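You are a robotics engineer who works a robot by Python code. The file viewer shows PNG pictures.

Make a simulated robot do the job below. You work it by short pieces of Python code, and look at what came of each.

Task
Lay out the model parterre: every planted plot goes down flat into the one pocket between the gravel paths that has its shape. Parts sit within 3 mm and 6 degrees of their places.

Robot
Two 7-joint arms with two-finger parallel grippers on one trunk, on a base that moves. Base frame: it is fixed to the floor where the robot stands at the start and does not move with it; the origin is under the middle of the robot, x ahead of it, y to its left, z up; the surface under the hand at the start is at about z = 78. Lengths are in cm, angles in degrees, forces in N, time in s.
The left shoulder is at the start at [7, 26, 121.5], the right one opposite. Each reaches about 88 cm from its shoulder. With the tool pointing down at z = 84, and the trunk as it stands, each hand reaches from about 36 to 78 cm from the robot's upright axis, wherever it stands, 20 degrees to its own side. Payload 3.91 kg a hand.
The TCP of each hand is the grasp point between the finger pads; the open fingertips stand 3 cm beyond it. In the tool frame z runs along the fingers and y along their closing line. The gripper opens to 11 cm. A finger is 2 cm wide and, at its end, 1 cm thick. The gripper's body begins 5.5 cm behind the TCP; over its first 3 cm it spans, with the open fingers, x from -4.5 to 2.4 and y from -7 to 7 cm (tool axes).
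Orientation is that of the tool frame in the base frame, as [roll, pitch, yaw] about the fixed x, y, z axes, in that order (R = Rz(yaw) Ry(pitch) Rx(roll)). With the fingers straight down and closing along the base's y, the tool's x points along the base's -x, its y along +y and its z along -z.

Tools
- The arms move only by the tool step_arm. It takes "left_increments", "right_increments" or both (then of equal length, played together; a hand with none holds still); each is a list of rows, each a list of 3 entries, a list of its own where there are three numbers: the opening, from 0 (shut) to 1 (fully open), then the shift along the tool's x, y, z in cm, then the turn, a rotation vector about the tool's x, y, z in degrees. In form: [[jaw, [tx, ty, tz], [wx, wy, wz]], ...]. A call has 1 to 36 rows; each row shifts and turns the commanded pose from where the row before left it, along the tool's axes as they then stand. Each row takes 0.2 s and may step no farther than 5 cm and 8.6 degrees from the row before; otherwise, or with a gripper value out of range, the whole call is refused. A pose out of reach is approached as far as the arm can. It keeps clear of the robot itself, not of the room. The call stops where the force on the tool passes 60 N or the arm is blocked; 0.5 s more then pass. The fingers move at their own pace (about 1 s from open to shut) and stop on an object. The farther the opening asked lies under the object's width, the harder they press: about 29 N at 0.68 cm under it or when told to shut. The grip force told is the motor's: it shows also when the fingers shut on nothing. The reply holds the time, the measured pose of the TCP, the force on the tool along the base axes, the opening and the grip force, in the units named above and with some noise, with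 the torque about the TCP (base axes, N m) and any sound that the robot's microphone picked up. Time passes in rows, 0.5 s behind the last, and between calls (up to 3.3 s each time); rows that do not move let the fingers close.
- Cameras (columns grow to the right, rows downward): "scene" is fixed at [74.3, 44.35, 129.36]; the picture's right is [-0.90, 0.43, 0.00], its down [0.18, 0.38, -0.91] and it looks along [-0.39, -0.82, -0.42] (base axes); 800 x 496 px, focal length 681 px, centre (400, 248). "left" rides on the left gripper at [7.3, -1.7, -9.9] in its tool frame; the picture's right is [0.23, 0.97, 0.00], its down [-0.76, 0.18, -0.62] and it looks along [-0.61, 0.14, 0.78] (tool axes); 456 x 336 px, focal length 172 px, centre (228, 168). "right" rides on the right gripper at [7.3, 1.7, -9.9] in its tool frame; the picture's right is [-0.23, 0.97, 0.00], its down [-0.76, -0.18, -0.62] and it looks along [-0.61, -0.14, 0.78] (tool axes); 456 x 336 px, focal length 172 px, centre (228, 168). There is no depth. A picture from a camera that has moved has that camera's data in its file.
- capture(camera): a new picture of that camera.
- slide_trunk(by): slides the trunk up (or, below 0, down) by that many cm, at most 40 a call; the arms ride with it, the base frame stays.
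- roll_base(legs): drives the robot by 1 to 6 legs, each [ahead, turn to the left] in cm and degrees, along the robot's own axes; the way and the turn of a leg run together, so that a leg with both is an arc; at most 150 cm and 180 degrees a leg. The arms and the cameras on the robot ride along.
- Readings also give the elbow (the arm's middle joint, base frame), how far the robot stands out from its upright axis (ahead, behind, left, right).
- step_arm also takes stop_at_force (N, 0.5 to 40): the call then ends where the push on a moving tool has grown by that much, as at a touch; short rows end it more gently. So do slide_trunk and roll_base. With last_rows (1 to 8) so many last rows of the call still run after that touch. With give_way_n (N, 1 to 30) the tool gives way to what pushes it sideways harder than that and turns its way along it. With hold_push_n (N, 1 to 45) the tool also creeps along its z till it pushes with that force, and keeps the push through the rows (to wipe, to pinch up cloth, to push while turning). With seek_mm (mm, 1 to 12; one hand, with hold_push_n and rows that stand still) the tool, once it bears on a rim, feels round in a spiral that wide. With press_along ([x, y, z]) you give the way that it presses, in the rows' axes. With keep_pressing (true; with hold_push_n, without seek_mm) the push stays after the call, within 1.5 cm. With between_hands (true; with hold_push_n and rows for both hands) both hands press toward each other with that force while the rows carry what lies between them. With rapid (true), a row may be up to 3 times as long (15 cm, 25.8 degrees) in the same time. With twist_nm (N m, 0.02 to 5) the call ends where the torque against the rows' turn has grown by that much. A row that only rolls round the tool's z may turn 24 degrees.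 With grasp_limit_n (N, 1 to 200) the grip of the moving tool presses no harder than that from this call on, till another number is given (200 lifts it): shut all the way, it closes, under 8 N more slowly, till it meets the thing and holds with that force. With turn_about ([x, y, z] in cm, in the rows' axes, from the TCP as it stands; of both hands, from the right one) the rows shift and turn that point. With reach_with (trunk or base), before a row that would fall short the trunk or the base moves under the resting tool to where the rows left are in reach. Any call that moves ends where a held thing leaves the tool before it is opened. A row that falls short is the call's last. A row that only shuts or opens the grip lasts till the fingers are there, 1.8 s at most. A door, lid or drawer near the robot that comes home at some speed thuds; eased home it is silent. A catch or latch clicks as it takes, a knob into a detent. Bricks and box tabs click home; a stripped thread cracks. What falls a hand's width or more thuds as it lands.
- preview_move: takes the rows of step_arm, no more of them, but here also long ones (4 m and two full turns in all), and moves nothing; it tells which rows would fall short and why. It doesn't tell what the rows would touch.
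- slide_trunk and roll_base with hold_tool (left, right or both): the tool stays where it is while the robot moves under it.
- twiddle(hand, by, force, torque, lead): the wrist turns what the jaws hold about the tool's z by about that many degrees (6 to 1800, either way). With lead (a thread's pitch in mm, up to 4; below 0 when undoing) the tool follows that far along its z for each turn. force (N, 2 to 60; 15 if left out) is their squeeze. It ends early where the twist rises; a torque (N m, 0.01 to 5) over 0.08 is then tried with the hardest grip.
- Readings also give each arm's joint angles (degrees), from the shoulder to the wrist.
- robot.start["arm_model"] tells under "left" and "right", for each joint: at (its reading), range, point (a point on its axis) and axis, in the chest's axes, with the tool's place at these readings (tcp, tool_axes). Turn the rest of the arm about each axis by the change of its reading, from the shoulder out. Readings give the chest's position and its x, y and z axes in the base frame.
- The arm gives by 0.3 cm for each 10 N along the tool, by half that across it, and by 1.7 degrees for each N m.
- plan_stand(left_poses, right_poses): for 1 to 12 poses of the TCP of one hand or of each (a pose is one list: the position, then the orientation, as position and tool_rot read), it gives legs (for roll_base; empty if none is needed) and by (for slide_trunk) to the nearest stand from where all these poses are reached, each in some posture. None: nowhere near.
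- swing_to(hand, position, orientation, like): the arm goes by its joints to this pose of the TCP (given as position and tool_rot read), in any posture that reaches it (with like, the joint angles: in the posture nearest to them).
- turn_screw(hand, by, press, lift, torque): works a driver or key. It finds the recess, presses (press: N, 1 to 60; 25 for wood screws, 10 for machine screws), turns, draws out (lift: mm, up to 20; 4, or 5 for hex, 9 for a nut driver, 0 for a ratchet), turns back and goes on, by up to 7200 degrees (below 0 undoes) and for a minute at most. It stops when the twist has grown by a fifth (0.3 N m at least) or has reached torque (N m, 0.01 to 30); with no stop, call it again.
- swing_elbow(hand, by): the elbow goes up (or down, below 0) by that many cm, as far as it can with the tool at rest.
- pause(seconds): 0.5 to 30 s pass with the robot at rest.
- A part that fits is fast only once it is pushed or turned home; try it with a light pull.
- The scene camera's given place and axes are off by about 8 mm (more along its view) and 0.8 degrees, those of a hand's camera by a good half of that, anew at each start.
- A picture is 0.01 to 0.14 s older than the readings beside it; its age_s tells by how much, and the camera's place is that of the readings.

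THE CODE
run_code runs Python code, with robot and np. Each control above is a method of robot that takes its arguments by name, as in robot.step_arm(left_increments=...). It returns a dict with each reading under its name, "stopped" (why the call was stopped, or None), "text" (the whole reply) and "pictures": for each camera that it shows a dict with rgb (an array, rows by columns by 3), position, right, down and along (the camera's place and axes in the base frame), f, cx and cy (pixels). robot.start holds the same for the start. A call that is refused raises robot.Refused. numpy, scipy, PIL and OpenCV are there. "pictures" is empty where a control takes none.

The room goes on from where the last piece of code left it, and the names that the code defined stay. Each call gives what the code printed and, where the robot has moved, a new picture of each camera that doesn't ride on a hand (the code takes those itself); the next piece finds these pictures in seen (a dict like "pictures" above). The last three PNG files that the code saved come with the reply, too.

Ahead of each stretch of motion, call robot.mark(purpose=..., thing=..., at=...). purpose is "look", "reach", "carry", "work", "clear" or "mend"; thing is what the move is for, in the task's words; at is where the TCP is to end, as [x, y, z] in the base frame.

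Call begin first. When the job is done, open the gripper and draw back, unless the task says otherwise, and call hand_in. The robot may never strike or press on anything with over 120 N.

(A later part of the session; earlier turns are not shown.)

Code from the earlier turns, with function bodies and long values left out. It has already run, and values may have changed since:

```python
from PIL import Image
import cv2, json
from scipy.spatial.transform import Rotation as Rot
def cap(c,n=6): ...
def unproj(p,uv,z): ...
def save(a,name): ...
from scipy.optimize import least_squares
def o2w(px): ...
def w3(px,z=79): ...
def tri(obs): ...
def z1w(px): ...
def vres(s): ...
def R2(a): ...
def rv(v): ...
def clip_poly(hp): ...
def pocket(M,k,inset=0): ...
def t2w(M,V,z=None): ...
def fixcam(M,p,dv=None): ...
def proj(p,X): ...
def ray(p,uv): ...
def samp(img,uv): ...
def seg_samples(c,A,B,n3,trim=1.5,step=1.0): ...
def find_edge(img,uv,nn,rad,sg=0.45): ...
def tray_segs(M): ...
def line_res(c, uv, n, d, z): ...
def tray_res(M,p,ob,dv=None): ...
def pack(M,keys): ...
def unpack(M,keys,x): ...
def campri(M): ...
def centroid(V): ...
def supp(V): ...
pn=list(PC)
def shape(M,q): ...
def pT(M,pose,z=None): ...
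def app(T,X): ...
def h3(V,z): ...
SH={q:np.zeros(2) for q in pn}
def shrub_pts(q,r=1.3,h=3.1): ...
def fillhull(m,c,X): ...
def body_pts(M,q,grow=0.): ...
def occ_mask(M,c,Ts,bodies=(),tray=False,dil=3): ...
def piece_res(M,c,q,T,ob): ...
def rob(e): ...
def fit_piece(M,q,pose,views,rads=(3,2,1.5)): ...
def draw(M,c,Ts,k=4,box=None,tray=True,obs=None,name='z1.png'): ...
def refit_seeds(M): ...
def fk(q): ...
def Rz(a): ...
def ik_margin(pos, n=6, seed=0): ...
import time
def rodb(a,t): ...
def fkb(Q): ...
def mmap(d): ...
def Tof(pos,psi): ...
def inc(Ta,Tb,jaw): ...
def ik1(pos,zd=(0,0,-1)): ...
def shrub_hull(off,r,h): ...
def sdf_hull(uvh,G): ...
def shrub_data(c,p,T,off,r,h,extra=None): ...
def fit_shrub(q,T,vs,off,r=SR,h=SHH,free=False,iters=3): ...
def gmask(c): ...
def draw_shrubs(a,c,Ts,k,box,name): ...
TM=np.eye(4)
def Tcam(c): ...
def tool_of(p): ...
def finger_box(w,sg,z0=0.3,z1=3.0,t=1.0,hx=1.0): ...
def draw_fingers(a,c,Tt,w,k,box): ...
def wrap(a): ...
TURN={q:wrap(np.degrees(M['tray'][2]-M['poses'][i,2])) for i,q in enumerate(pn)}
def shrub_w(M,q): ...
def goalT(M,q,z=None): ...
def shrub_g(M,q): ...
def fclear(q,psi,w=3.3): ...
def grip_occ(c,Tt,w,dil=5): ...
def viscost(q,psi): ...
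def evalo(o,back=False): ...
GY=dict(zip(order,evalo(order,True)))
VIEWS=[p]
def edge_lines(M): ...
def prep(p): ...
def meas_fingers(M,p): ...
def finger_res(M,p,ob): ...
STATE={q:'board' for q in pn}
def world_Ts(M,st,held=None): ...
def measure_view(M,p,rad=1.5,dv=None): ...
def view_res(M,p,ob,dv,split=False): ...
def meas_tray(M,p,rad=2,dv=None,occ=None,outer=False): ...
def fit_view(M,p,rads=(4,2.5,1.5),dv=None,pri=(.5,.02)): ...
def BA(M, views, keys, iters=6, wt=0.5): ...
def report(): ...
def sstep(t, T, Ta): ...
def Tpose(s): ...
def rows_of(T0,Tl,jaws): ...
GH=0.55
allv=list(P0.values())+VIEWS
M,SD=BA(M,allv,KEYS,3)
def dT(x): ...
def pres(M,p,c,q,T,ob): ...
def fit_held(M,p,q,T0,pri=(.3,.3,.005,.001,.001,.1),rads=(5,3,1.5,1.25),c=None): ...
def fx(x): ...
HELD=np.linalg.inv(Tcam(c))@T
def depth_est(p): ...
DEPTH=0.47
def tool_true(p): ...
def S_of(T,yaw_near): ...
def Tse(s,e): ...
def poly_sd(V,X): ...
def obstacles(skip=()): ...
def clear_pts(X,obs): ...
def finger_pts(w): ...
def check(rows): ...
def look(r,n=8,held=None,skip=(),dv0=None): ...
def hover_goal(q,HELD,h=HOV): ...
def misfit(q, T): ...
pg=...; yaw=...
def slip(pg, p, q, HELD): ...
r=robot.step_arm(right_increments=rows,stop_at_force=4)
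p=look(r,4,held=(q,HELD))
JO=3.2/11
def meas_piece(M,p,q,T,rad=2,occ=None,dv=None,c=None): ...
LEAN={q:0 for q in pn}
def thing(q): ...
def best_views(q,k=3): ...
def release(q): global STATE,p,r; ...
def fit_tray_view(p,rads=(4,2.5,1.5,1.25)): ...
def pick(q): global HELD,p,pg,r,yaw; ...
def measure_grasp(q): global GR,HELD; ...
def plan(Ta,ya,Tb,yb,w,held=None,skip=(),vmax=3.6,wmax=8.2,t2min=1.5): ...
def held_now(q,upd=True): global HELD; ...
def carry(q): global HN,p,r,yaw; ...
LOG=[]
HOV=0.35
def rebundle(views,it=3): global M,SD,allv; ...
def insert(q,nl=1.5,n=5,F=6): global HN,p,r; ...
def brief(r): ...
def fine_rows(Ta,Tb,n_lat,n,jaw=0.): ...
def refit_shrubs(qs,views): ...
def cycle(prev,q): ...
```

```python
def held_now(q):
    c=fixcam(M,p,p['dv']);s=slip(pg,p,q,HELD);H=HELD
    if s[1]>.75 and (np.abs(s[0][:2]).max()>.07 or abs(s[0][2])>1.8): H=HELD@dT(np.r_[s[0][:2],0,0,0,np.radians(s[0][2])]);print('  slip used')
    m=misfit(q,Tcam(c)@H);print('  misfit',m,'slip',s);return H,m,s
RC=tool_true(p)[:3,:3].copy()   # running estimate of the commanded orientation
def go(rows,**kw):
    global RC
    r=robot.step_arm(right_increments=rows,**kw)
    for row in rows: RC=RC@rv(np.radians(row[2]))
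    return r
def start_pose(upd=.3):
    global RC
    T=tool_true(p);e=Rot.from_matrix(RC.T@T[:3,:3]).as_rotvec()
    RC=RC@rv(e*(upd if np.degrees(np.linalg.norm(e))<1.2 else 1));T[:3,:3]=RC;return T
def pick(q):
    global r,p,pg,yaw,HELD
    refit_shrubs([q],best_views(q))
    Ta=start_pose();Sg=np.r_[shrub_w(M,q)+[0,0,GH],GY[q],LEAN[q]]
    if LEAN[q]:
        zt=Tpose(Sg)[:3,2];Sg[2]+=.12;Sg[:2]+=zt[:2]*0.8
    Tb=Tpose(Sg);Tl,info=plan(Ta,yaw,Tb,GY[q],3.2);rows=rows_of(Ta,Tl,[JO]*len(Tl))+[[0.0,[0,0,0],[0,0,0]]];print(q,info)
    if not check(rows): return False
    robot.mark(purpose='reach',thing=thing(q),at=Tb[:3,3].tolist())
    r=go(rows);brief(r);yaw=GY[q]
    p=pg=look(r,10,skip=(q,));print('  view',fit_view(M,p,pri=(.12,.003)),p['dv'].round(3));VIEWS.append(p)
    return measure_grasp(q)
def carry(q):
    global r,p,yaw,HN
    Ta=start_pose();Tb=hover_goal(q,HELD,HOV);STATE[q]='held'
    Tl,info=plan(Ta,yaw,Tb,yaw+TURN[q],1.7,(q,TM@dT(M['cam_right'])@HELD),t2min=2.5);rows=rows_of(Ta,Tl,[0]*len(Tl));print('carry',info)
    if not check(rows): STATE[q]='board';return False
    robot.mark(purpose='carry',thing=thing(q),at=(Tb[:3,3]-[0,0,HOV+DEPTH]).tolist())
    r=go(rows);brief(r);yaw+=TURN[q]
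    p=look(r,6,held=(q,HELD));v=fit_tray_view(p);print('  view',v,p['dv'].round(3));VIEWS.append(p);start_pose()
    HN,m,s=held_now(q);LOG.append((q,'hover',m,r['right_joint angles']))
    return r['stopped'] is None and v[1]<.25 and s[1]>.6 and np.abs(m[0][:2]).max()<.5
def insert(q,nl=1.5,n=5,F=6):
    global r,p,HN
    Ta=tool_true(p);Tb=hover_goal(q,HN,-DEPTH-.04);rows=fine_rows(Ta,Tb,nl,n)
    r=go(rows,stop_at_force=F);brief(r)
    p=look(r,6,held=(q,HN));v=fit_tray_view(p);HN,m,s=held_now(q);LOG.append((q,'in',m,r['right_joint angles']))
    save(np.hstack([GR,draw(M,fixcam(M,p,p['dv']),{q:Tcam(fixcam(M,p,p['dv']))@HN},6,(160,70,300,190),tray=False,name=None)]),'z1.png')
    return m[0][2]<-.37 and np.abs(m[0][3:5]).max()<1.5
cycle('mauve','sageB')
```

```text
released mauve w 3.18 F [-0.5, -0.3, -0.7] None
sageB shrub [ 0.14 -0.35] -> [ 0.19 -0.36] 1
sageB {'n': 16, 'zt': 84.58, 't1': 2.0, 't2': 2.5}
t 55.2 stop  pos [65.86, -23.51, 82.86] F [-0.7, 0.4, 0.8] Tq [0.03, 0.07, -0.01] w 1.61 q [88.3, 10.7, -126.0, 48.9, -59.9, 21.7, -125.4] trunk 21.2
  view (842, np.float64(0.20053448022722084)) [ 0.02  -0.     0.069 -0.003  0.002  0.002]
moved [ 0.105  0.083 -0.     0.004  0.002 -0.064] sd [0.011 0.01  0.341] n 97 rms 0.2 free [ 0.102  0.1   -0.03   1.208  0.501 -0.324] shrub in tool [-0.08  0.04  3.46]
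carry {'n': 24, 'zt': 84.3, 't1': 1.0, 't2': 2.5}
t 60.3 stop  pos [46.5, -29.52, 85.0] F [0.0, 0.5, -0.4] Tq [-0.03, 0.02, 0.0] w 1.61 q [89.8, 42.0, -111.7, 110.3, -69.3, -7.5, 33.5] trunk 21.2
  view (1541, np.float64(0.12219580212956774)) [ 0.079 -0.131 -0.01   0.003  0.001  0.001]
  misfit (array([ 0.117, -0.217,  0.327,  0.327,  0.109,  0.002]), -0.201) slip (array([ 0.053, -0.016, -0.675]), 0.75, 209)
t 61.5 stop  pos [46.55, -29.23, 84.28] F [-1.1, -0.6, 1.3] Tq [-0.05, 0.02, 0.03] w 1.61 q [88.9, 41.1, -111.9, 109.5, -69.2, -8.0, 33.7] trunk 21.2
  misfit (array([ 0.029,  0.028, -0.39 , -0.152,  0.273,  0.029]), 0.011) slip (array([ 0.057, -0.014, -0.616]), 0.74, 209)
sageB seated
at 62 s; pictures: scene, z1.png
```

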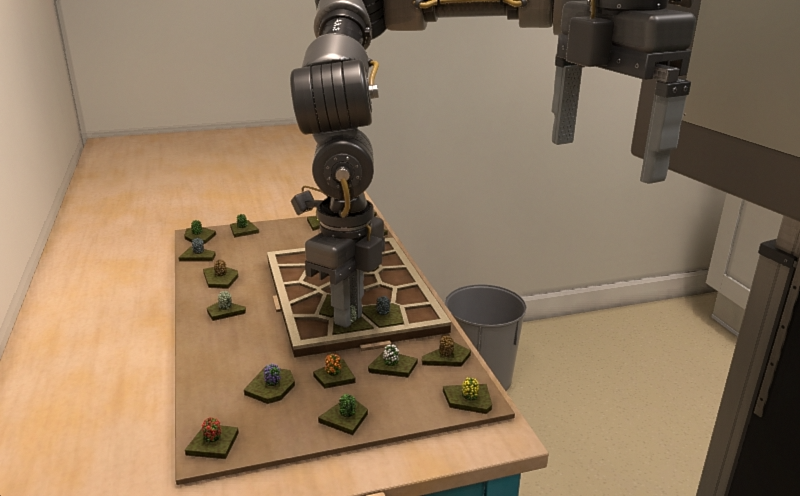

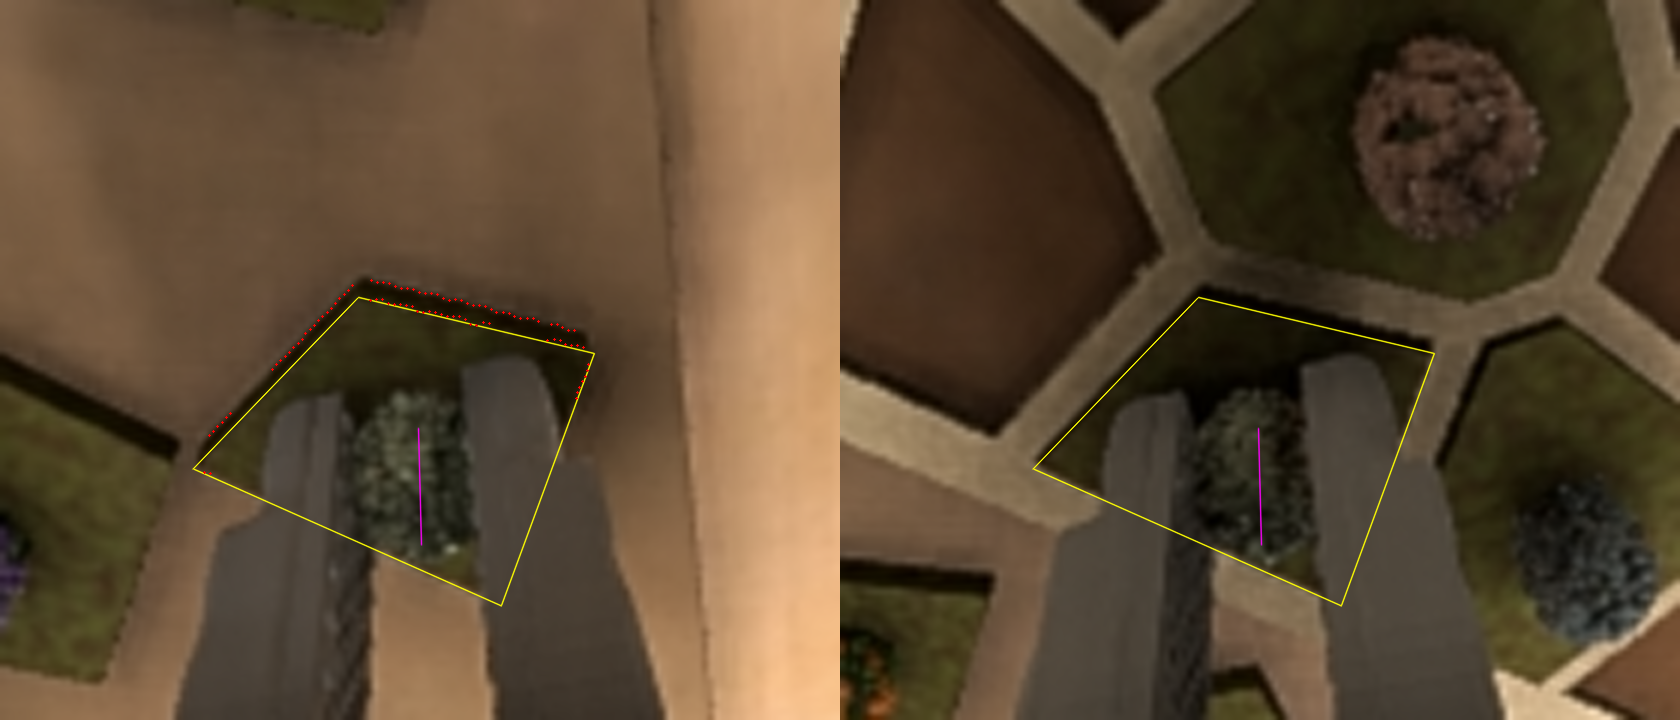

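```python
t0=time.time();rebundle(VIEWS,3);print(time.time()-t0)
for k in ['tray','dims','cam_right','in_right','pz']:print(k,M[k].round(4),SD[k].round(4))
print([round(1.48*np.median(np.abs(view_res(M,v,v['ob'],v['dv']))),2) for v in allv]);print(np.array([fx(v['dv']) for v in VIEWS]).round(2))
fit_tray_view(p)
cycle('sageB','greenC')
```

```text
16.523568153381348
tray [ 42.0366 -39.3484  -0.1579  80.5641] [0.0278 0.0276 0.0014 0.1157]
dims [ 9.4885 12.8869  1.1085  0.6144] [0.0139 0.0188 0.0027 0.0022]
cam_right [-0.2291 -0.1538 -0.0286 -0.0045  0.0073  0.0008] [0.0198 0.0697 0.0907 0.0006 0.001  0.0012]
in_right [-0.0003  0.     -0.1291] [0.0005 0.0002 0.0116]
pz [79.4594  0.734   0.0427] [0.116  0.004  0.0014]
[np.float64(0.13), np.float64(0.13), np.float64(0.14), np.float64(0.11), np.float64(0.11), np.float64(0.1), np.float64(0.13), np.float64(0.11), np.float64(0.1), np.float64(0.13), np.float64(0.14), np.float64(0.13), np.float64(0.17), np.float64(0.11)]
[[ 0.02  0.1  -0.08  0.01 -0.07  0.04]
 [-0.04  0.   -0.01 -0.08 -0.07 -0.05]
 [-0.03 -0.13  0.01  0.06  0.06  0.05]
 [ 0.05  0.08 -0.    0.02 -0.06 -0.  ]
 [ 0.16 -0.01 -0.    0.03 -0.   -0.04]
 [-0.06 -0.07  0.02 -0.03 -0.02  0.  ]
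 [-0.05 -0.06 -0.04 -0.03  0.05 -0.09]
 [-0.02 -0.08  0.03  0.01 -0.03 -0.06]
 [-0.    0.04  0.06 -0.    0.03 -0.01]
 [-0.02  0.05  0.04 -0.03  0.12  0.07]
 [-0.01  0.02 -0.02  0.03  0.03  0.11]]
released sageB w 3.17 F [-0.3, -0.5, 0.2] None
greenC shrub [0.22 0.12] -> [0.2  0.05] 2
greenC {'n': 14, 'zt': 84.61, 't1': 2.0, 't2': 2.5}
t 66.5 stop  pos [52.81, -13.57, 83.1] F [0.2, -0.3, 0.7] Tq [0.01, -0.03, 0.05] w 1.61 q [88.1, 15.3, -112.8, 88.8, -66.7, -1.5, -6.4] trunk 21.2
  view (662, np.float64(0.12882241658486052)) [ 0.053  0.07   0.098  0.    -0.002  0.001]
moved [-0.033 -0.01   0.     0.     0.     0.211] sd [0.008 0.01  0.269] n 82 rms 0.09 free [-0.036 -0.014  0.016  0.147  0.215  0.262] shrub in tool [-0.04 -0.02  3.73]
carry {'n': 22, 'zt': 85.98, 't1': 1.0, 't2': 2.5}
t 71.2 stop  pos [33.63, -44.13, 85.22] F [0.6, 0.8, -0.3] Tq [-0.03, 0.01, 0.03] w 1.61 q [90.5, 73.2, -115.5, 126.1, -69.5, -14.3, 94.5] trunk 21.2
  view (928, np.float64(0.16136642651644545)) [-0.075 -0.036  0.034  0.002  0.    -0.   ]
  misfit (array([-0.144,  0.043,  0.197,  0.125,  0.024,  0.134]), -0.107) slip (array([ 0.015, -0.005, -0.132]), 0.88, 504)
t 72.5 stop  pos [33.91, -44.32, 84.63] F [2.1, -0.3, 0.1] Tq [-0.01, -0.05, -0.05] w 1.61 q [89.4, 72.8, -115.7, 125.3, -68.5, -14.9, 93.7] trunk 21.2
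  misfit (array([-0.028,  0.015, -0.458,  0.119,  0.043,  0.157]), 0.008) slip (array([ 0.022, -0.005, -0.108]), 0.89, 504)
greenC seated
at 72 s; pictures: scene, z1.png
```

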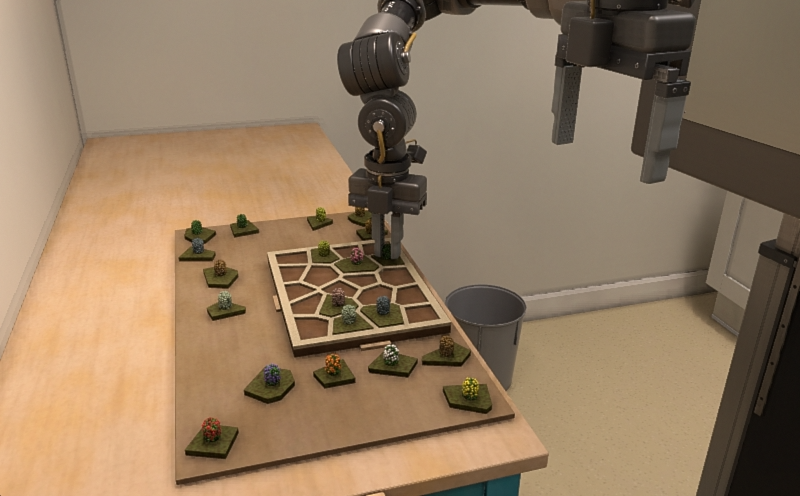

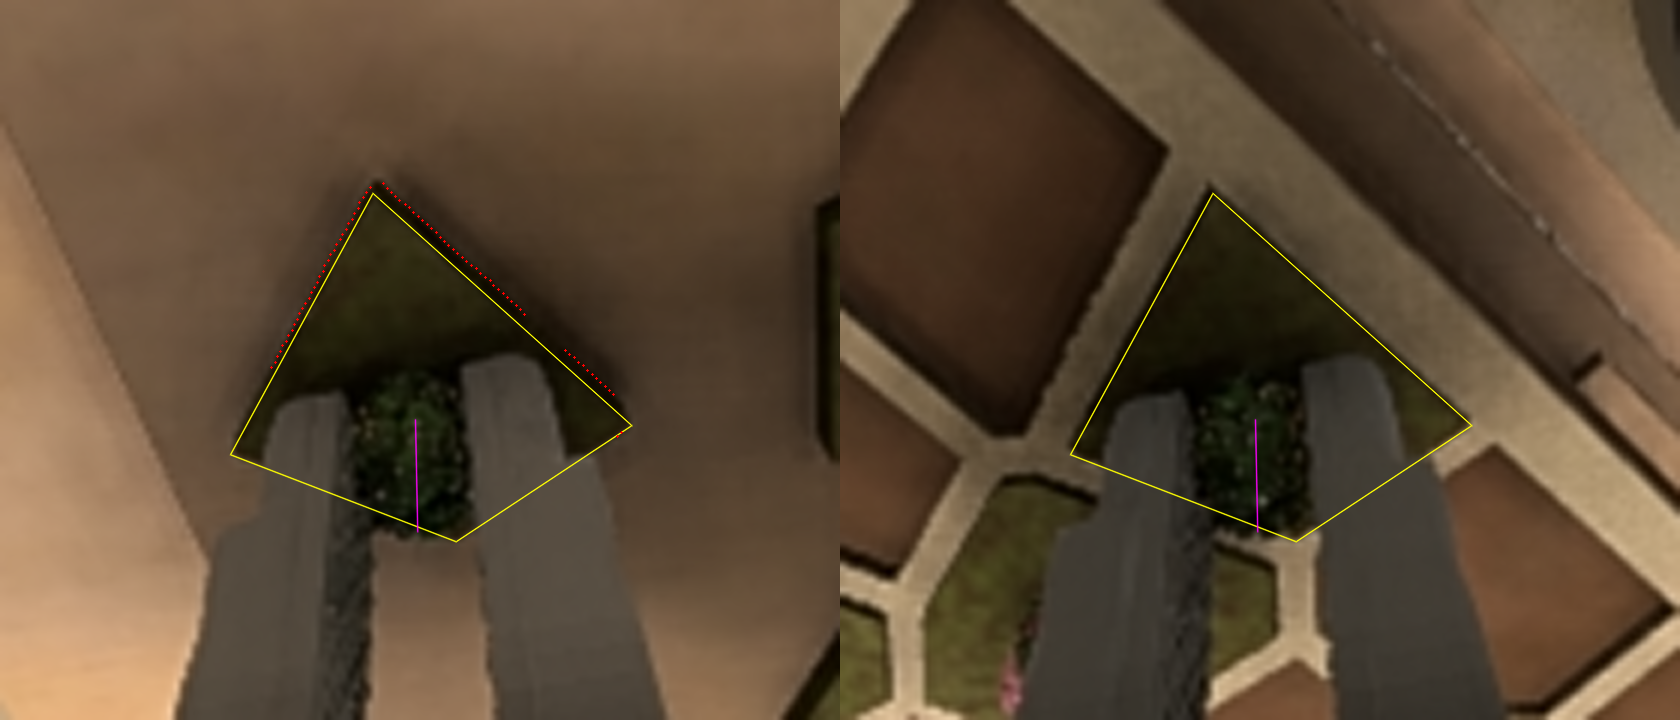

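```python
HOV=0.42
def run(prev,qs):
    ims=[]
    for q in qs:
        ok=cycle(prev,q);ims.append(np.array(Image.open('z1.png')));prev=q
        if not ok: break
    w=max(i.shape[1] for i in ims);a=np.vstack([np.pad(i,((0,0),(0,w-i.shape[1]),(0,0))) for i in ims])
    save(cv2.resize(a,None,fx=.75,fy=.75,interpolation=cv2.INTER_AREA),'z1.png')
run('greenC',['ochre','sageA'])
```

```text
released greenC w 3.19 F [0.1, 0.0, 0.1] None
ochre shrub [0.41 0.02] -> [0.42 0.03] 3
ochre {'n': 14, 'zt': 84.55, 't1': 2.0, 't2': 2.0}
t 77.4 stop  pos [31.24, -57.11, 83.06] F [-0.8, -0.5, -0.3] Tq [-0.03, 0.01, -0.01] w 1.56 q [86.9, 87.6, -114.0, 109.0, -64.1, -8.7, 9.3] trunk 21.2
  view (707, np.float64(0.15320893761852872)) [ 0.024 -0.012  0.094  0.001  0.002 -0.001]
moved [ 0.09  -0.098  0.     0.     0.002 -0.203] sd [0.008 0.011 0.302] n 124 rms 0.19 free [ 0.078 -0.111  0.038 -0.046  0.449 -0.285] shrub in tool [-0.06 -0.03  3.65]
carry {'n': 15, 'zt': 85.97, 't1': 1.0, 't2': 2.5}
t 80.8 stop  pos [44.28, -38.55, 85.21] F [0.5, 0.4, 0.9] Tq [0.0, 0.02, -0.01] w 1.55 q [91.3, 55.0, -114.5, 110.8, -67.7, -7.3, 108.4] trunk 21.2
  view (2127, np.float64(0.10594781462075989)) [-0.01  -0.066 -0.052 -0.001 -0.001  0.   ]
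  misfit (array([-0.043,  0.022,  0.311,  0.157,  0.232,  0.239]), -0.011) slip (array([ 0.003,  0.002, -0.186]), 0.91, 579)
t 82.2 stop  pos [44.45, -38.43, 84.53] F [-1.0, 0.4, 0.6] Tq [0.02, -0.01, -0.03] w 1.55 q [90.3, 54.7, -114.6, 110.2, -67.1, -8.1, 108.3] trunk 21.2
  misfit (array([ 0.01 , -0.021, -0.38 , -0.11 ,  0.088, -0.013]), 0.02) slip (array([ 0.004,  0.003, -0.135]), 0.9, 579)
ochre seated
released ochre w 3.15 F [-0.3, -0.2, 0.4] None
sageA shrub [0.25 0.02] -> [ 0.3  -0.07] 4
sageA {'n': 13, 'zt': 84.52, 't1': 2.0, 't2': 2.5}
t 87.1 stop  pos [59.98, -41.9, 82.79] F [0.1, 0.1, 0.7] Tq [0.04, -0.02, -0.01] w 1.56 q [90.0, 36.7, -121.8, 65.4, -60.5, 12.6, 42.0] trunk 21.2
  view (929, np.float64(0.14624264011973764)) [ 0.014 -0.116  0.16   0.001 -0.    -0.002]
moved [ 0.046 -0.079 -0.    -0.001  0.002 -0.687] sd [0.01  0.011 0.372] n 74 rms 0.14 free [ 0.044 -0.081 -0.003 -0.082  0.748 -0.798] shrub in tool [-0.01  0.09  3.42]
carry {'n': 27, 'zt': 85.73, 't1': 1.0, 't2': 2.5}
t 93.0 stop  pos [40.25, -39.86, 85.3] F [-0.9, 0.2, 0.2] Tq [0.0, -0.02, -0.01] w 1.56 q [96.8, 58.9, -123.9, 118.6, -63.6, -9.9, -96.9] trunk 21.2
  view (1875, np.float64(0.1309639366168519)) [ 0.105  0.052  0.086  0.    -0.001 -0.   ]
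  misfit (array([-0.07 ,  0.141,  0.624, -0.178, -0.045, -0.124]), -0.117) slip (array([ 0.047, -0.009,  0.676]), 0.92, 183)
t 94.2 stop  pos [40.25, -40.03, 84.22] F [-1.8, -0.6, 3.7] Tq [0.04, 0.07, 0.02] w 1.56 q [95.1, 58.7, -124.0, 117.3, -62.2, -10.7, -98.2] trunk 21.2
  misfit (array([ 0.016,  0.009, -0.464, -0.172, -0.058, -0.118]), 0.02) slip (array([ 0.044, -0.007,  0.786]), 0.92, 183)
sageA seated
at 94 s; pictures: scene, z1.png
```

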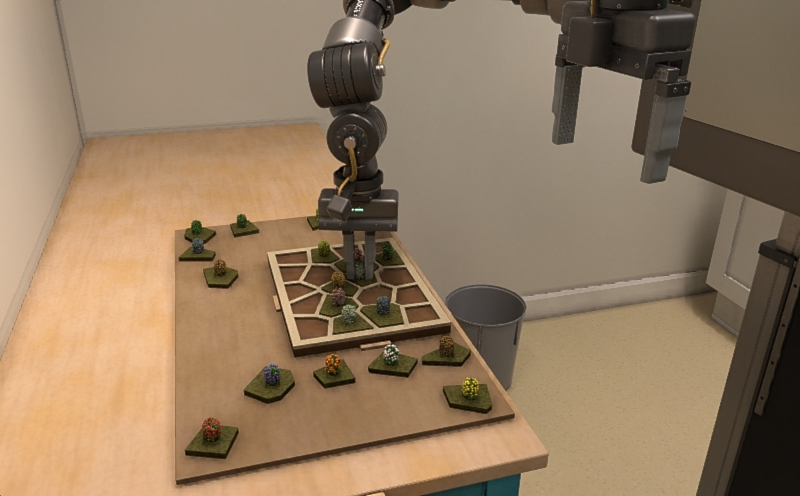

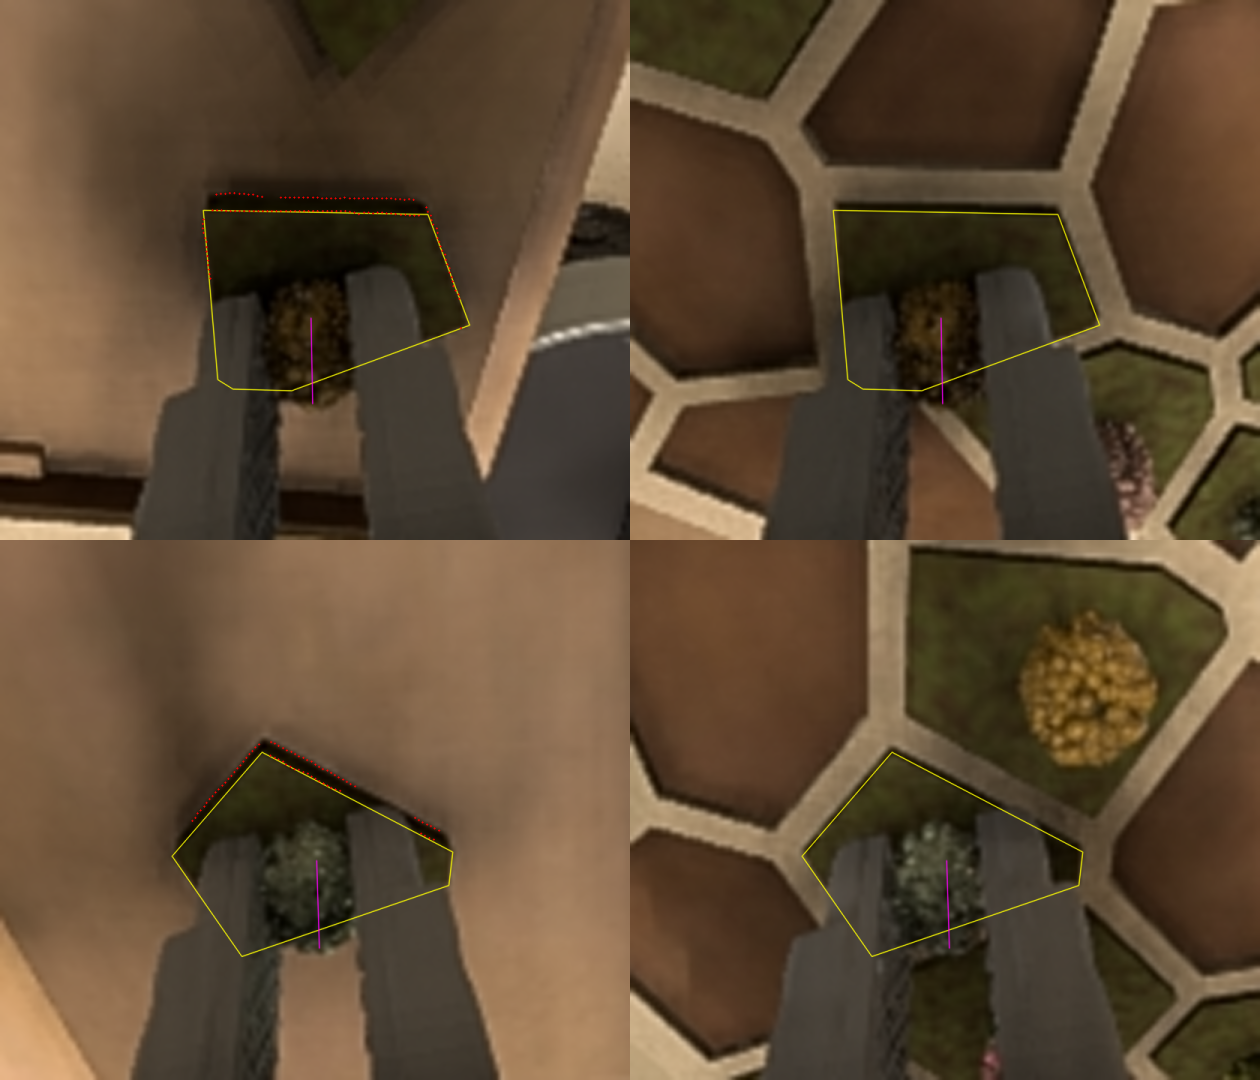

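```python
def insert(q,nl=1.5,n=5,F=6):
    global r,p,HN
    Ta=tool_true(p);Tb=hover_goal(q,HN,-DEPTH-.08);rows=fine_rows(Ta,Tb,nl,n)
    r=go(rows,stop_at_force=F);brief(r)
    p=look(r,6,held=(q,HN));v=fit_tray_view(p);HN,m,s=held_now(q);LOG.append((q,'in',m,r['right_joint angles']))
    save(np.hstack([GR,draw(M,fixcam(M,p,p['dv']),{q:Tcam(fixcam(M,p,p['dv']))@HN},6,(160,70,300,190),tray=False,name=None)]),'z1.png')
    return m[0][2]<-.37 and np.abs(m[0][3:5]).max()<1.5
run('sageA',['brownC','brownB'])
```

```text
released sageA w 3.18 F [-0.2, -0.3, 0.2] None
brownC shrub [-0.22 -0.16] -> [-0.25 -0.13] 4
brownC {'n': 14, 'zt': 84.52, 't1': 2.5, 't2': 2.5}
t 99.2 stop  pos [37.09, -19.19, 82.91] F [1.0, 0.6, 0.9] Tq [0.0, -0.01, 0.03] w 1.57 q [88.8, 25.7, -118.4, 127.1, -66.9, -18.0, -62.4] trunk 21.2
  view (842, np.float64(0.1540955394317584)) [ 0.122  0.165 -0.051  0.003  0.001 -0.003]
moved [ 0.068  0.022  0.     0.003  0.    -0.122] sd [0.012 0.009 0.232] n 145 rms 0.19 free [ 0.073  0.005  0.053  1.009 -0.127 -0.328] shrub in tool [0.01 0.04 3.55]
carry {'n': 23, 'zt': 85.87, 't1': 1.0, 't2': 2.5}
t 104.1 stop  pos [49.71, -36.61, 85.3] F [0.3, -0.4, -0.8] Tq [0.0, -0.03, 0.04] w 1.57 q [91.3, 47.4, -113.8, 100.0, -67.4, -2.9, 25.7] trunk 21.8
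  view (1034, np.float64(0.12587628957663405)) [-0.044  0.051  0.015  0.     0.001 -0.002]
  misfit (array([ 0.151, -0.158,  0.376, -0.022,  0.021,  0.007]), -0.166) slip (array([ 0.024,  0.005, -0.782]), 0.89, 453)
t 105.4 stop  pos [49.63, -36.38, 84.32] F [-0.7, 0.4, 2.5] Tq [0.02, 0.01, 0.01] w 1.57 q [90.2, 47.1, -113.9, 99.5, -66.6, -3.6, 25.4] trunk 21.3
  misfit (array([ 0.048, -0.008, -0.476,  0.021,  0.067,  0.088]), -0.006) slip (array([ 0.026,  0.001, -0.632]), 0.89, 453)
brownC seated
released brownC w 3.18 F [0.0, -0.3, -0.2] None
brownB shrub [-0.18  0.03] -> [-0.17  0.08] 4
brownB {'n': 14, 'zt': 84.51, 't1': 2.5, 't2': 2.5}
t 111.1 stop  pos [58.39, -52.32, 83.02] F [1.4, 1.3, 2.9] Tq [-0.01, 0.01, 0.03] w 1.56 q [90.8, 42.7, -126.8, 56.9, -58.7, 19.3, -50.8] trunk 21.3
  view (565, np.float64(0.17545276614826338)) [-0.055  0.144 -0.02  -0.003 -0.003  0.   ]
moved [ 0.128  0.154  0.     0.001 -0.001  0.006] sd [0.007 0.012 0.202] n 156 rms 0.15 free [ 0.126  0.147  0.002  0.412 -0.245 -0.133] shrub in tool [ 0.01 -0.02  3.61]
carry {'n': 11, 'zt': 83.53, 't1': 1.0, 't2': 2.5}
t 113.5 stop  pos [44.8, -43.79, 85.4] F [0.3, -0.5, 0.4] Tq [0.03, 0.0, -0.04] w 1.56 q [92.1, 60.2, -114.0, 105.8, -68.7, -5.0, 4.6] trunk 21.8
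  view (1329, np.float64(0.09642054822278481)) [ 0.071  0.051 -0.081 -0.002 -0.    -0.   ]
  misfit (array([-0.096, -0.101,  0.455, -0.232,  0.127,  0.038]), -0.084) slip (array([ 0.004,  0.009, -0.01 ]), 0.93, 1088)
t 114.8 stop  pos [45.11, -43.73, 84.52] F [-1.6, -0.3, 1.9] Tq [0.02, 0.01, 0.02] w 1.56 q [90.9, 59.8, -114.1, 104.7, -67.6, -5.5, 3.9] trunk 21.8
  misfit (array([ 0.036, -0.078, -0.433, -0.202,  0.144, -0.012]), -0.023) slip (array([0.006, 0.014, 0.087]), 0.92, 1088)
brownB seated
at 115 s; pictures: scene, z1.png
```

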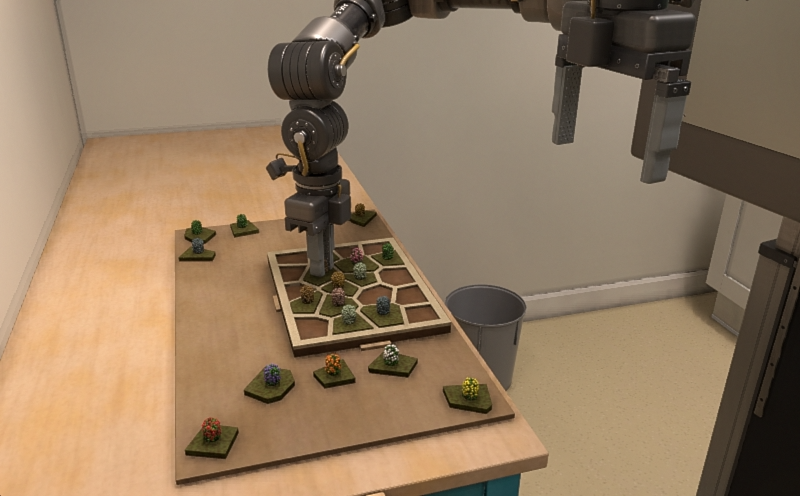

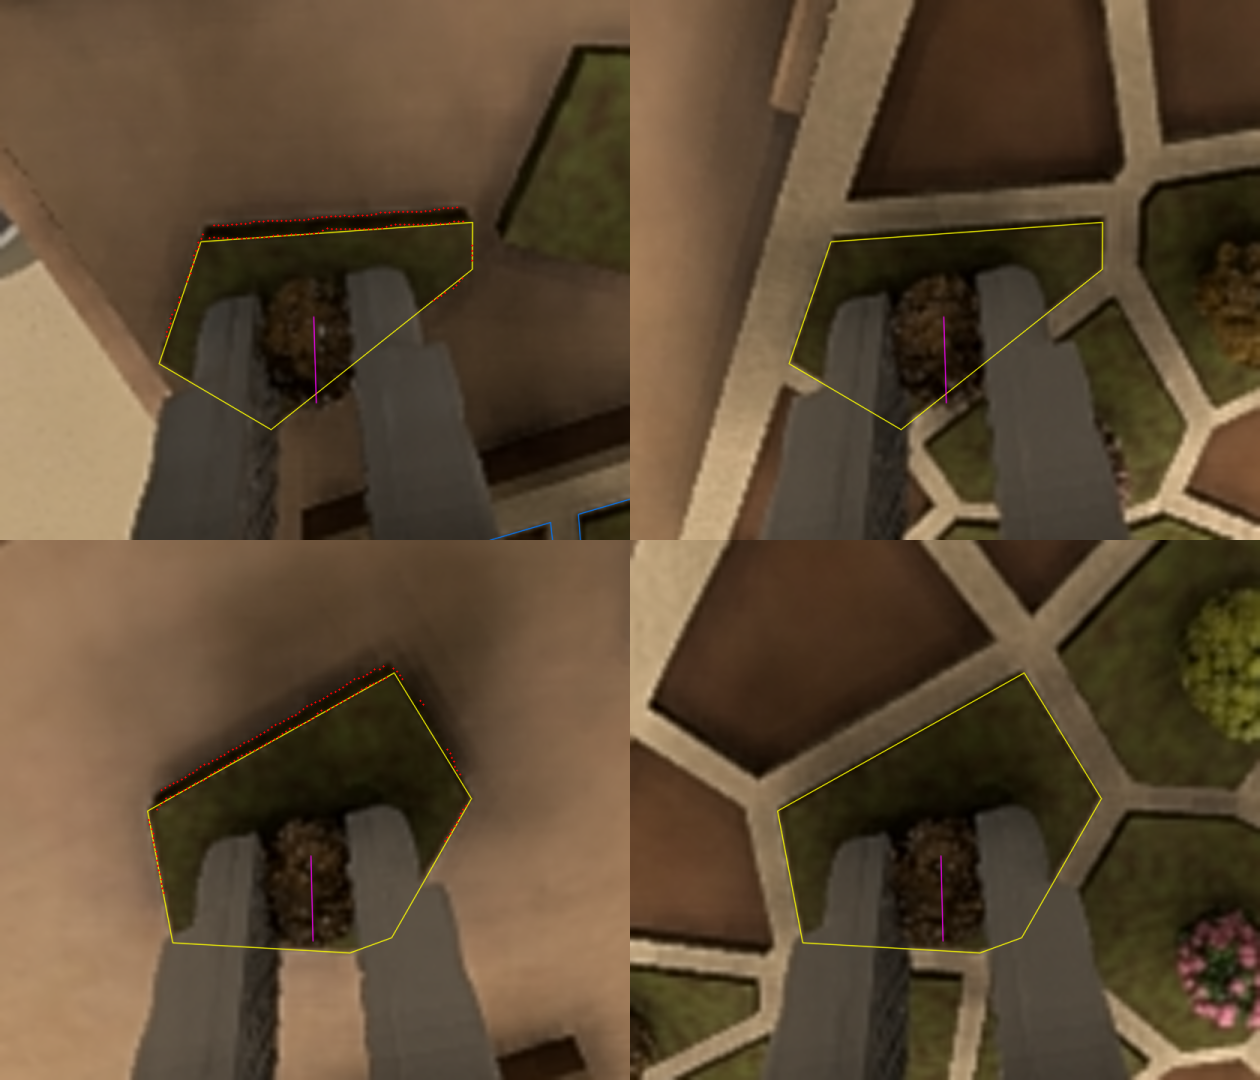

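```python
for q,ys in [('blueB',(130,140,150)),('greenB',(130,140,150))]:
    for y in ys:
        for lean in (7,10,13):
            out=[]
            for X,yy in [(shrub_w(M,q)+[0,0,.65],y),(shrub_w(M,q)+[0,0,4],y),(np.r_[shrub_g(M,q)[:2],81.5],y+TURN[q]),(np.r_[shrub_g(M,q)[:2],86],y+TURN[q])]:
                T=Tpose(np.r_[X,yy,lean]);out.append(round(ik1(T[:3,3]-[0,0,121.5],T[:3,2])[0]))
            print(q,y,lean,out,'clear',round(fclear(q,y+TURN[q]),2),'vis',round(viscost(q,y),2))
```

```text
blueB 130 7 [25, 23, 19, 16] clear 0.79 vis 0.71
blueB 130 10 [27, 24, 18, 15] clear 0.79 vis 0.71
blueB 130 13 [28, 26, 16, 14] clear 0.79 vis 0.71
blueB 140 7 [26, 24, 19, 17] clear 0.72 vis 0.73
blueB 140 10 [28, 25, 18, 15] clear 0.72 vis 0.73
blueB 140 13 [30, 27, 17, 14] clear 0.72 vis 0.73
blueB 150 7 [26, 24, 20, 17] clear 0.61 vis 0.72
blueB 150 10 [29, 26, 18, 16] clear 0.61 vis 0.72
blueB 150 13 [31, 28, 17, 14] clear 0.61 vis 0.72
greenB 130 7 [-6, -2, 19, 17] clear 1.06 vis 0.88
greenB 130 10 [8, 14, 17, 16] clear 1.06 vis 0.88
greenB 130 13 [23, 26, 16, 15] clear 1.06 vis 0.88
greenB 140 7 [-4, -1, 19, 17] clear 0.93 vis 0.9
greenB 140 10 [11, 17, 17, 16] clear 0.93 vis 0.9
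greenB 140 13 [25, 27, 16, 15] clear 0.93 vis 0.9
greenB 150 7 [-3, 0, 19, 17] clear 0.93 vis 0.82
greenB 150 10 [12, 17, 17, 16] clear 0.93 vis 0.82
greenB 150 13 [26, 28, 16, 15] clear 0.93 vis 0.82
at 115 s; pictures: none, as the robot has not moved
```

```python
LEAN['blueB']=7;LEAN['greenB']=13
t0=time.time();rebundle(VIEWS,2);print(time.time()-t0)
for k in ['tray','dims','cam_right','in_right','pz']:print(k,M[k].round(4),SD[k].round(4))
print([round(float(1.48*np.median(np.abs(view_res(M,v,v['ob'],v['dv'])))),2) for v in allv])
print({q:(SD['poses'][pn.index(q)]*[1,1,57.3]).round(2).tolist() for q in pn if STATE[q]=='board'})
fit_tray_view(p)
def measure_grasp(q):
    global HELD,GR
    T0=pT(M,M['poses'][pn.index(q)]);c=fixcam(M,p,p['dv'])
    T6,x6,ob,rr,sd=fit_held(M,p,q,T0,(.3,.3,.1,.03,.03,.05));T,x,ob,rr,sd=fit_held(M,p,q,T0,(.3,.3,.005,.001,.001,.01))
    HELD=np.linalg.inv(Tcam(c))@T;it=(np.linalg.inv(tool_true(p))@T@np.r_[SH[q],0,1])[:3]
    print('  moved',fx(x)[[0,1,5]],'sd',fx(sd)[[0,1,5]],'n',len(rr),'rms',(1.48*np.median(np.abs(rr))).round(2),'free',fx(x6),'shrub in tool',it.round(2))
    GR=draw(M,c,{q:T},6,(160,70,300,190),obs=ob,name=None);save(GR,'z1.png')
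    return r['stopped'] is None and 1.3<r['right_width']<2 and len(rr)>50 and np.median(np.abs(rr))<.2 and np.abs(x[:2]).max()<.4 and abs(x6[5])<.03
release('brownB');print(pick('blueB'))
```

```text
22.407139778137207
tray [ 42.0286 -39.3671  -0.1573  80.5772] [0.0201 0.0201 0.0011 0.1128]
dims [ 9.4835 12.88    1.1068  0.6129] [0.0107 0.0145 0.0022 0.0019]
cam_right [-0.24   -0.1549 -0.0475 -0.0042  0.0076  0.0006] [0.0171 0.0693 0.089  0.0004 0.0008 0.0009]
in_right [-0.0003  0.0001 -0.1395] [0.0004 0.0001 0.01  ]
pz [79.4727  0.7368  0.0439] [0.113  0.0034 0.0012]
[0.14, 0.13, 0.14, 0.11, 0.11, 0.1, 0.13, 0.11, 0.1, 0.13, 0.14, 0.13, 0.17, 0.11, 0.13, 0.15, 0.14, 0.1, 0.14, 0.12, 0.14, 0.12, 0.16, 0.1]
{'brownA': [0.03, 0.04, 0.17], 'limeA': [0.04, 0.03, 0.13], 'greenA': [0.04, 0.03, 0.13], 'greenB': [0.04, 0.04, 0.16], 'blueB': [0.03, 0.04, 0.11], 'purple': [0.03, 0.04, 0.16], 'red': [0.04, 0.04, 0.18], 'orange': [0.04, 0.03, 0.11], 'white': [0.03, 0.03, 0.14], 'yellow': [0.04, 0.05, 0.16]}
released brownB w 3.15 F [-0.6, -0.1, -0.8] None
blueB shrub [-0.28  0.15] -> [-0.07  0.12] 3
blueB {'n': 15, 'zt': 84.52, 't1': 2.5, 't2': 2.5}
t 119.9 stop  pos [59.78, -61.4, 82.94] F [-1.0, 0.9, 0.4] Tq [0.0, 0.02, 0.02] w 1.59 q [84.6, 41.7, -122.3, 35.1, -59.3, 20.5, -37.3] trunk 21.8
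  view (451, np.float64(0.18500547831438174)) [ 0.027 -0.025 -0.148 -0.001  0.     0.001]
  moved [ 0.045 -0.062 -0.365] sd [0.019 0.013 0.336] n 45 rms 0.11 free [ 0.049 -0.067  0.01  -0.194  0.21  -0.63 ] shrub in tool [-0.04 -0.12  3.63]
False
at 120 s; pictures: scene, z1.png
```

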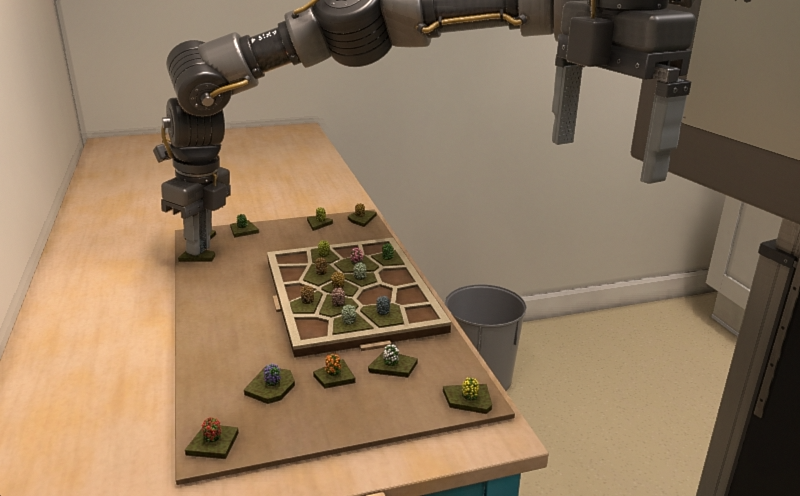

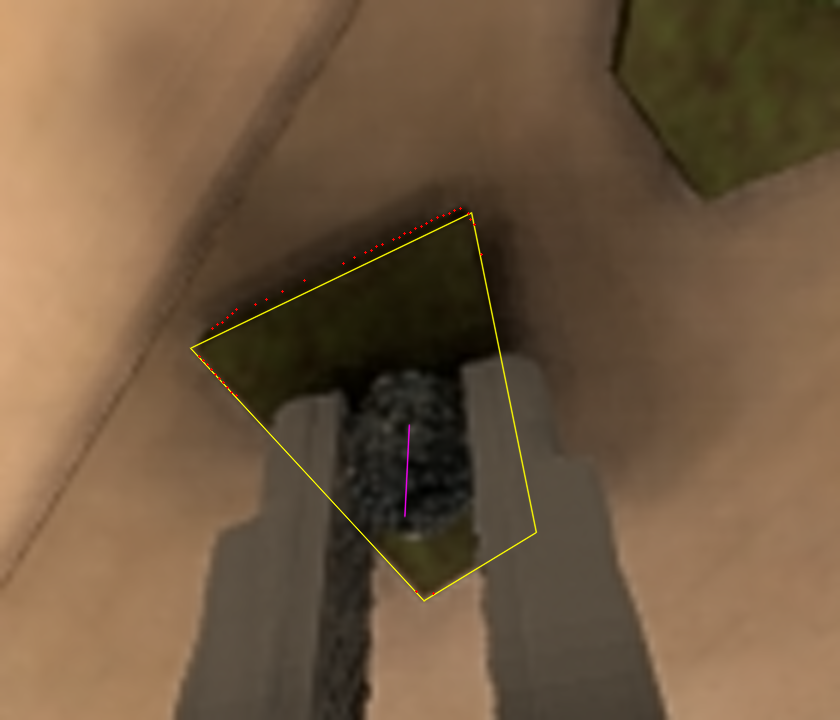

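```python
def meas_held(M,p,q,T,rad,c):
    # as meas_piece, with a tight finger mask and thresholds that scale with the brightness
    V,tags,cen=shape(M,q);n,d=edge_lines(M);th=M['pz'][1];out=[];img=p['rgb'][...,0]
    occ=grip_occ(c,Tcam(c)@np.linalg.inv(TM@dT(M['cam_right'])),p['w'],3);m=np.zeros(occ.shape,np.uint8);fillhull(m,c,app(T,shrub_hull(SH[q],1.05,2.7)));occ|=cv2.dilate(m,np.ones((3,3),np.uint8))>0
    for i in range(len(V)):
        A,B=V[i],V[(i+1)%len(V)];n3=T[:3,:3]@np.r_[n[tags[i]],0]
        mid=app(T,np.r_[(A+B)/2,0]);todo=[(0,0,1)]
        if (c['position']-mid)@n3>0:
            u0=proj(c,mid);tt=proj(c,app(T,np.r_[B,0]))-u0;tt/=np.linalg.norm(tt)+1e-9;dd=proj(c,app(T,np.r_[(A+B)/2,-th]))-u0
            hp=abs(tt[0]*dd[1]-tt[1]*dd[0]);todo=[(1,-th,1)]+([(2,0,-1)] if hp>2.5 else [])
        for kind,z,sg in todo:
            r=seg_samples(c,app(T,np.r_[A,z]),app(T,np.r_[B,z]),n3)
            if r is None: continue
            X,uv,nn=r;s,g,ok=find_edge(img,uv,nn*sg,rad);u=uv+s[:,None]*nn*sg;qi=u.astype(int)
            ok&=(g>np.maximum(2.2,.07*samp(img,u)))&~occ[qi[:,1],qi[:,0]]
            out.append(np.c_[u,np.full(len(u),tags[i]),np.full(len(u),kind)][ok])
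    return np.vstack(out)
def fit_held(M,p,q,T0,pri=(.3,.3,.005,.001,.001,.1),rads=(5,3,1.5,1.25),c=None):
    c=c or fixcam(M,p,p['dv']);x=np.zeros(6);pri=np.array(pri)
    for rad in rads:
        T=T0@dT(x);ob=meas_piece(M,p,q,T,rad,occ_mask(M,c,{q:T}),c=c) if rad>2 else meas_held(M,p,q,T,rad,c);s=.3*max(1,rad/1.5)
        o=least_squares(lambda x:np.r_[.5*rob(pres(M,p,c,q,T0@dT(x),ob)/s),x/pri],x,x_scale=[.1,.1,.1,.02,.02,.02]);x=o.x
    T=T0@dT(x);r=pres(M,p,c,q,T,ob);sd=np.sqrt(np.diag(np.linalg.inv(o.jac.T@o.jac)))
    return T,x,ob,r,sd
pn_=cap('right',30);p['rgb']=pn_['rgb'];p.pop('gray');prep(p)
print(measure_grasp('blueB'))
save(255*(GR/255.)**.6,'z1.png')
```

```text
moved [ 0.034 -0.059 -0.392] sd [0.013 0.01  0.259] n 81 rms 0.21 free [ 0.01  -0.066  0.07  -1.141  0.253 -0.786] shrub in tool [-0.04 -0.11  3.63]
True
at 120 s; pictures: z1.png
```

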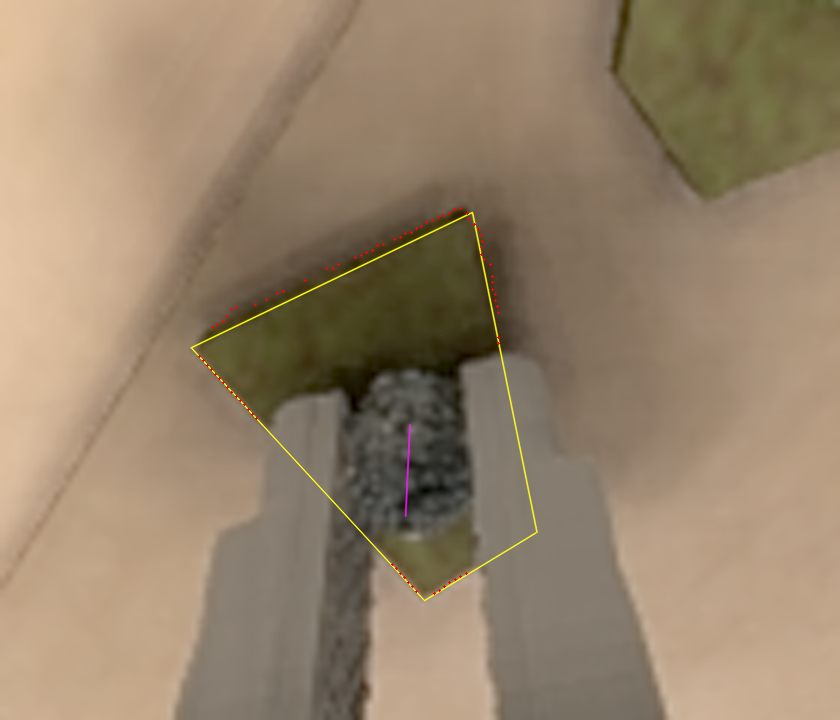

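```python
if carry('blueB'): print(insert('blueB'))
```

```text
carry {'n': 16, 'zt': 83.56, 't1': 1.0, 't2': 2.5}
t 123.4 stop  pos [49.1, -45.79, 85.28] F [-0.6, 0.3, 0.3] Tq [-0.02, -0.01, 0.0] w 1.59 q [94.9, 51.9, -119.0, 92.3, -71.3, 0.5, 74.2] trunk 21.8
  view (1006, np.float64(0.0939025631548257)) [ 0.095 -0.033 -0.06   0.     0.    -0.   ]
  misfit (array([0.036, 0.108, 0.465, 0.287, 0.189, 0.197]), -0.07) slip (array([ 0.015,  0.007, -0.286]), 0.89, 552)
t 124.7 stop  pos [48.93, -45.97, 84.6] F [-1.7, -1.3, 3.2] Tq [-0.03, 0.03, -0.02] w 1.59 q [93.7, 51.6, -119.1, 91.9, -70.6, -0.7, 74.8] trunk 21.8
  misfit (array([-0.034, -0.073, -0.387, -0.322, -0.163, -0.266]), -0.045) slip (array([ 0.015,  0.014, -0.108]), 0.87, 552)
True
at 125 s; pictures: scene, z1.png
```

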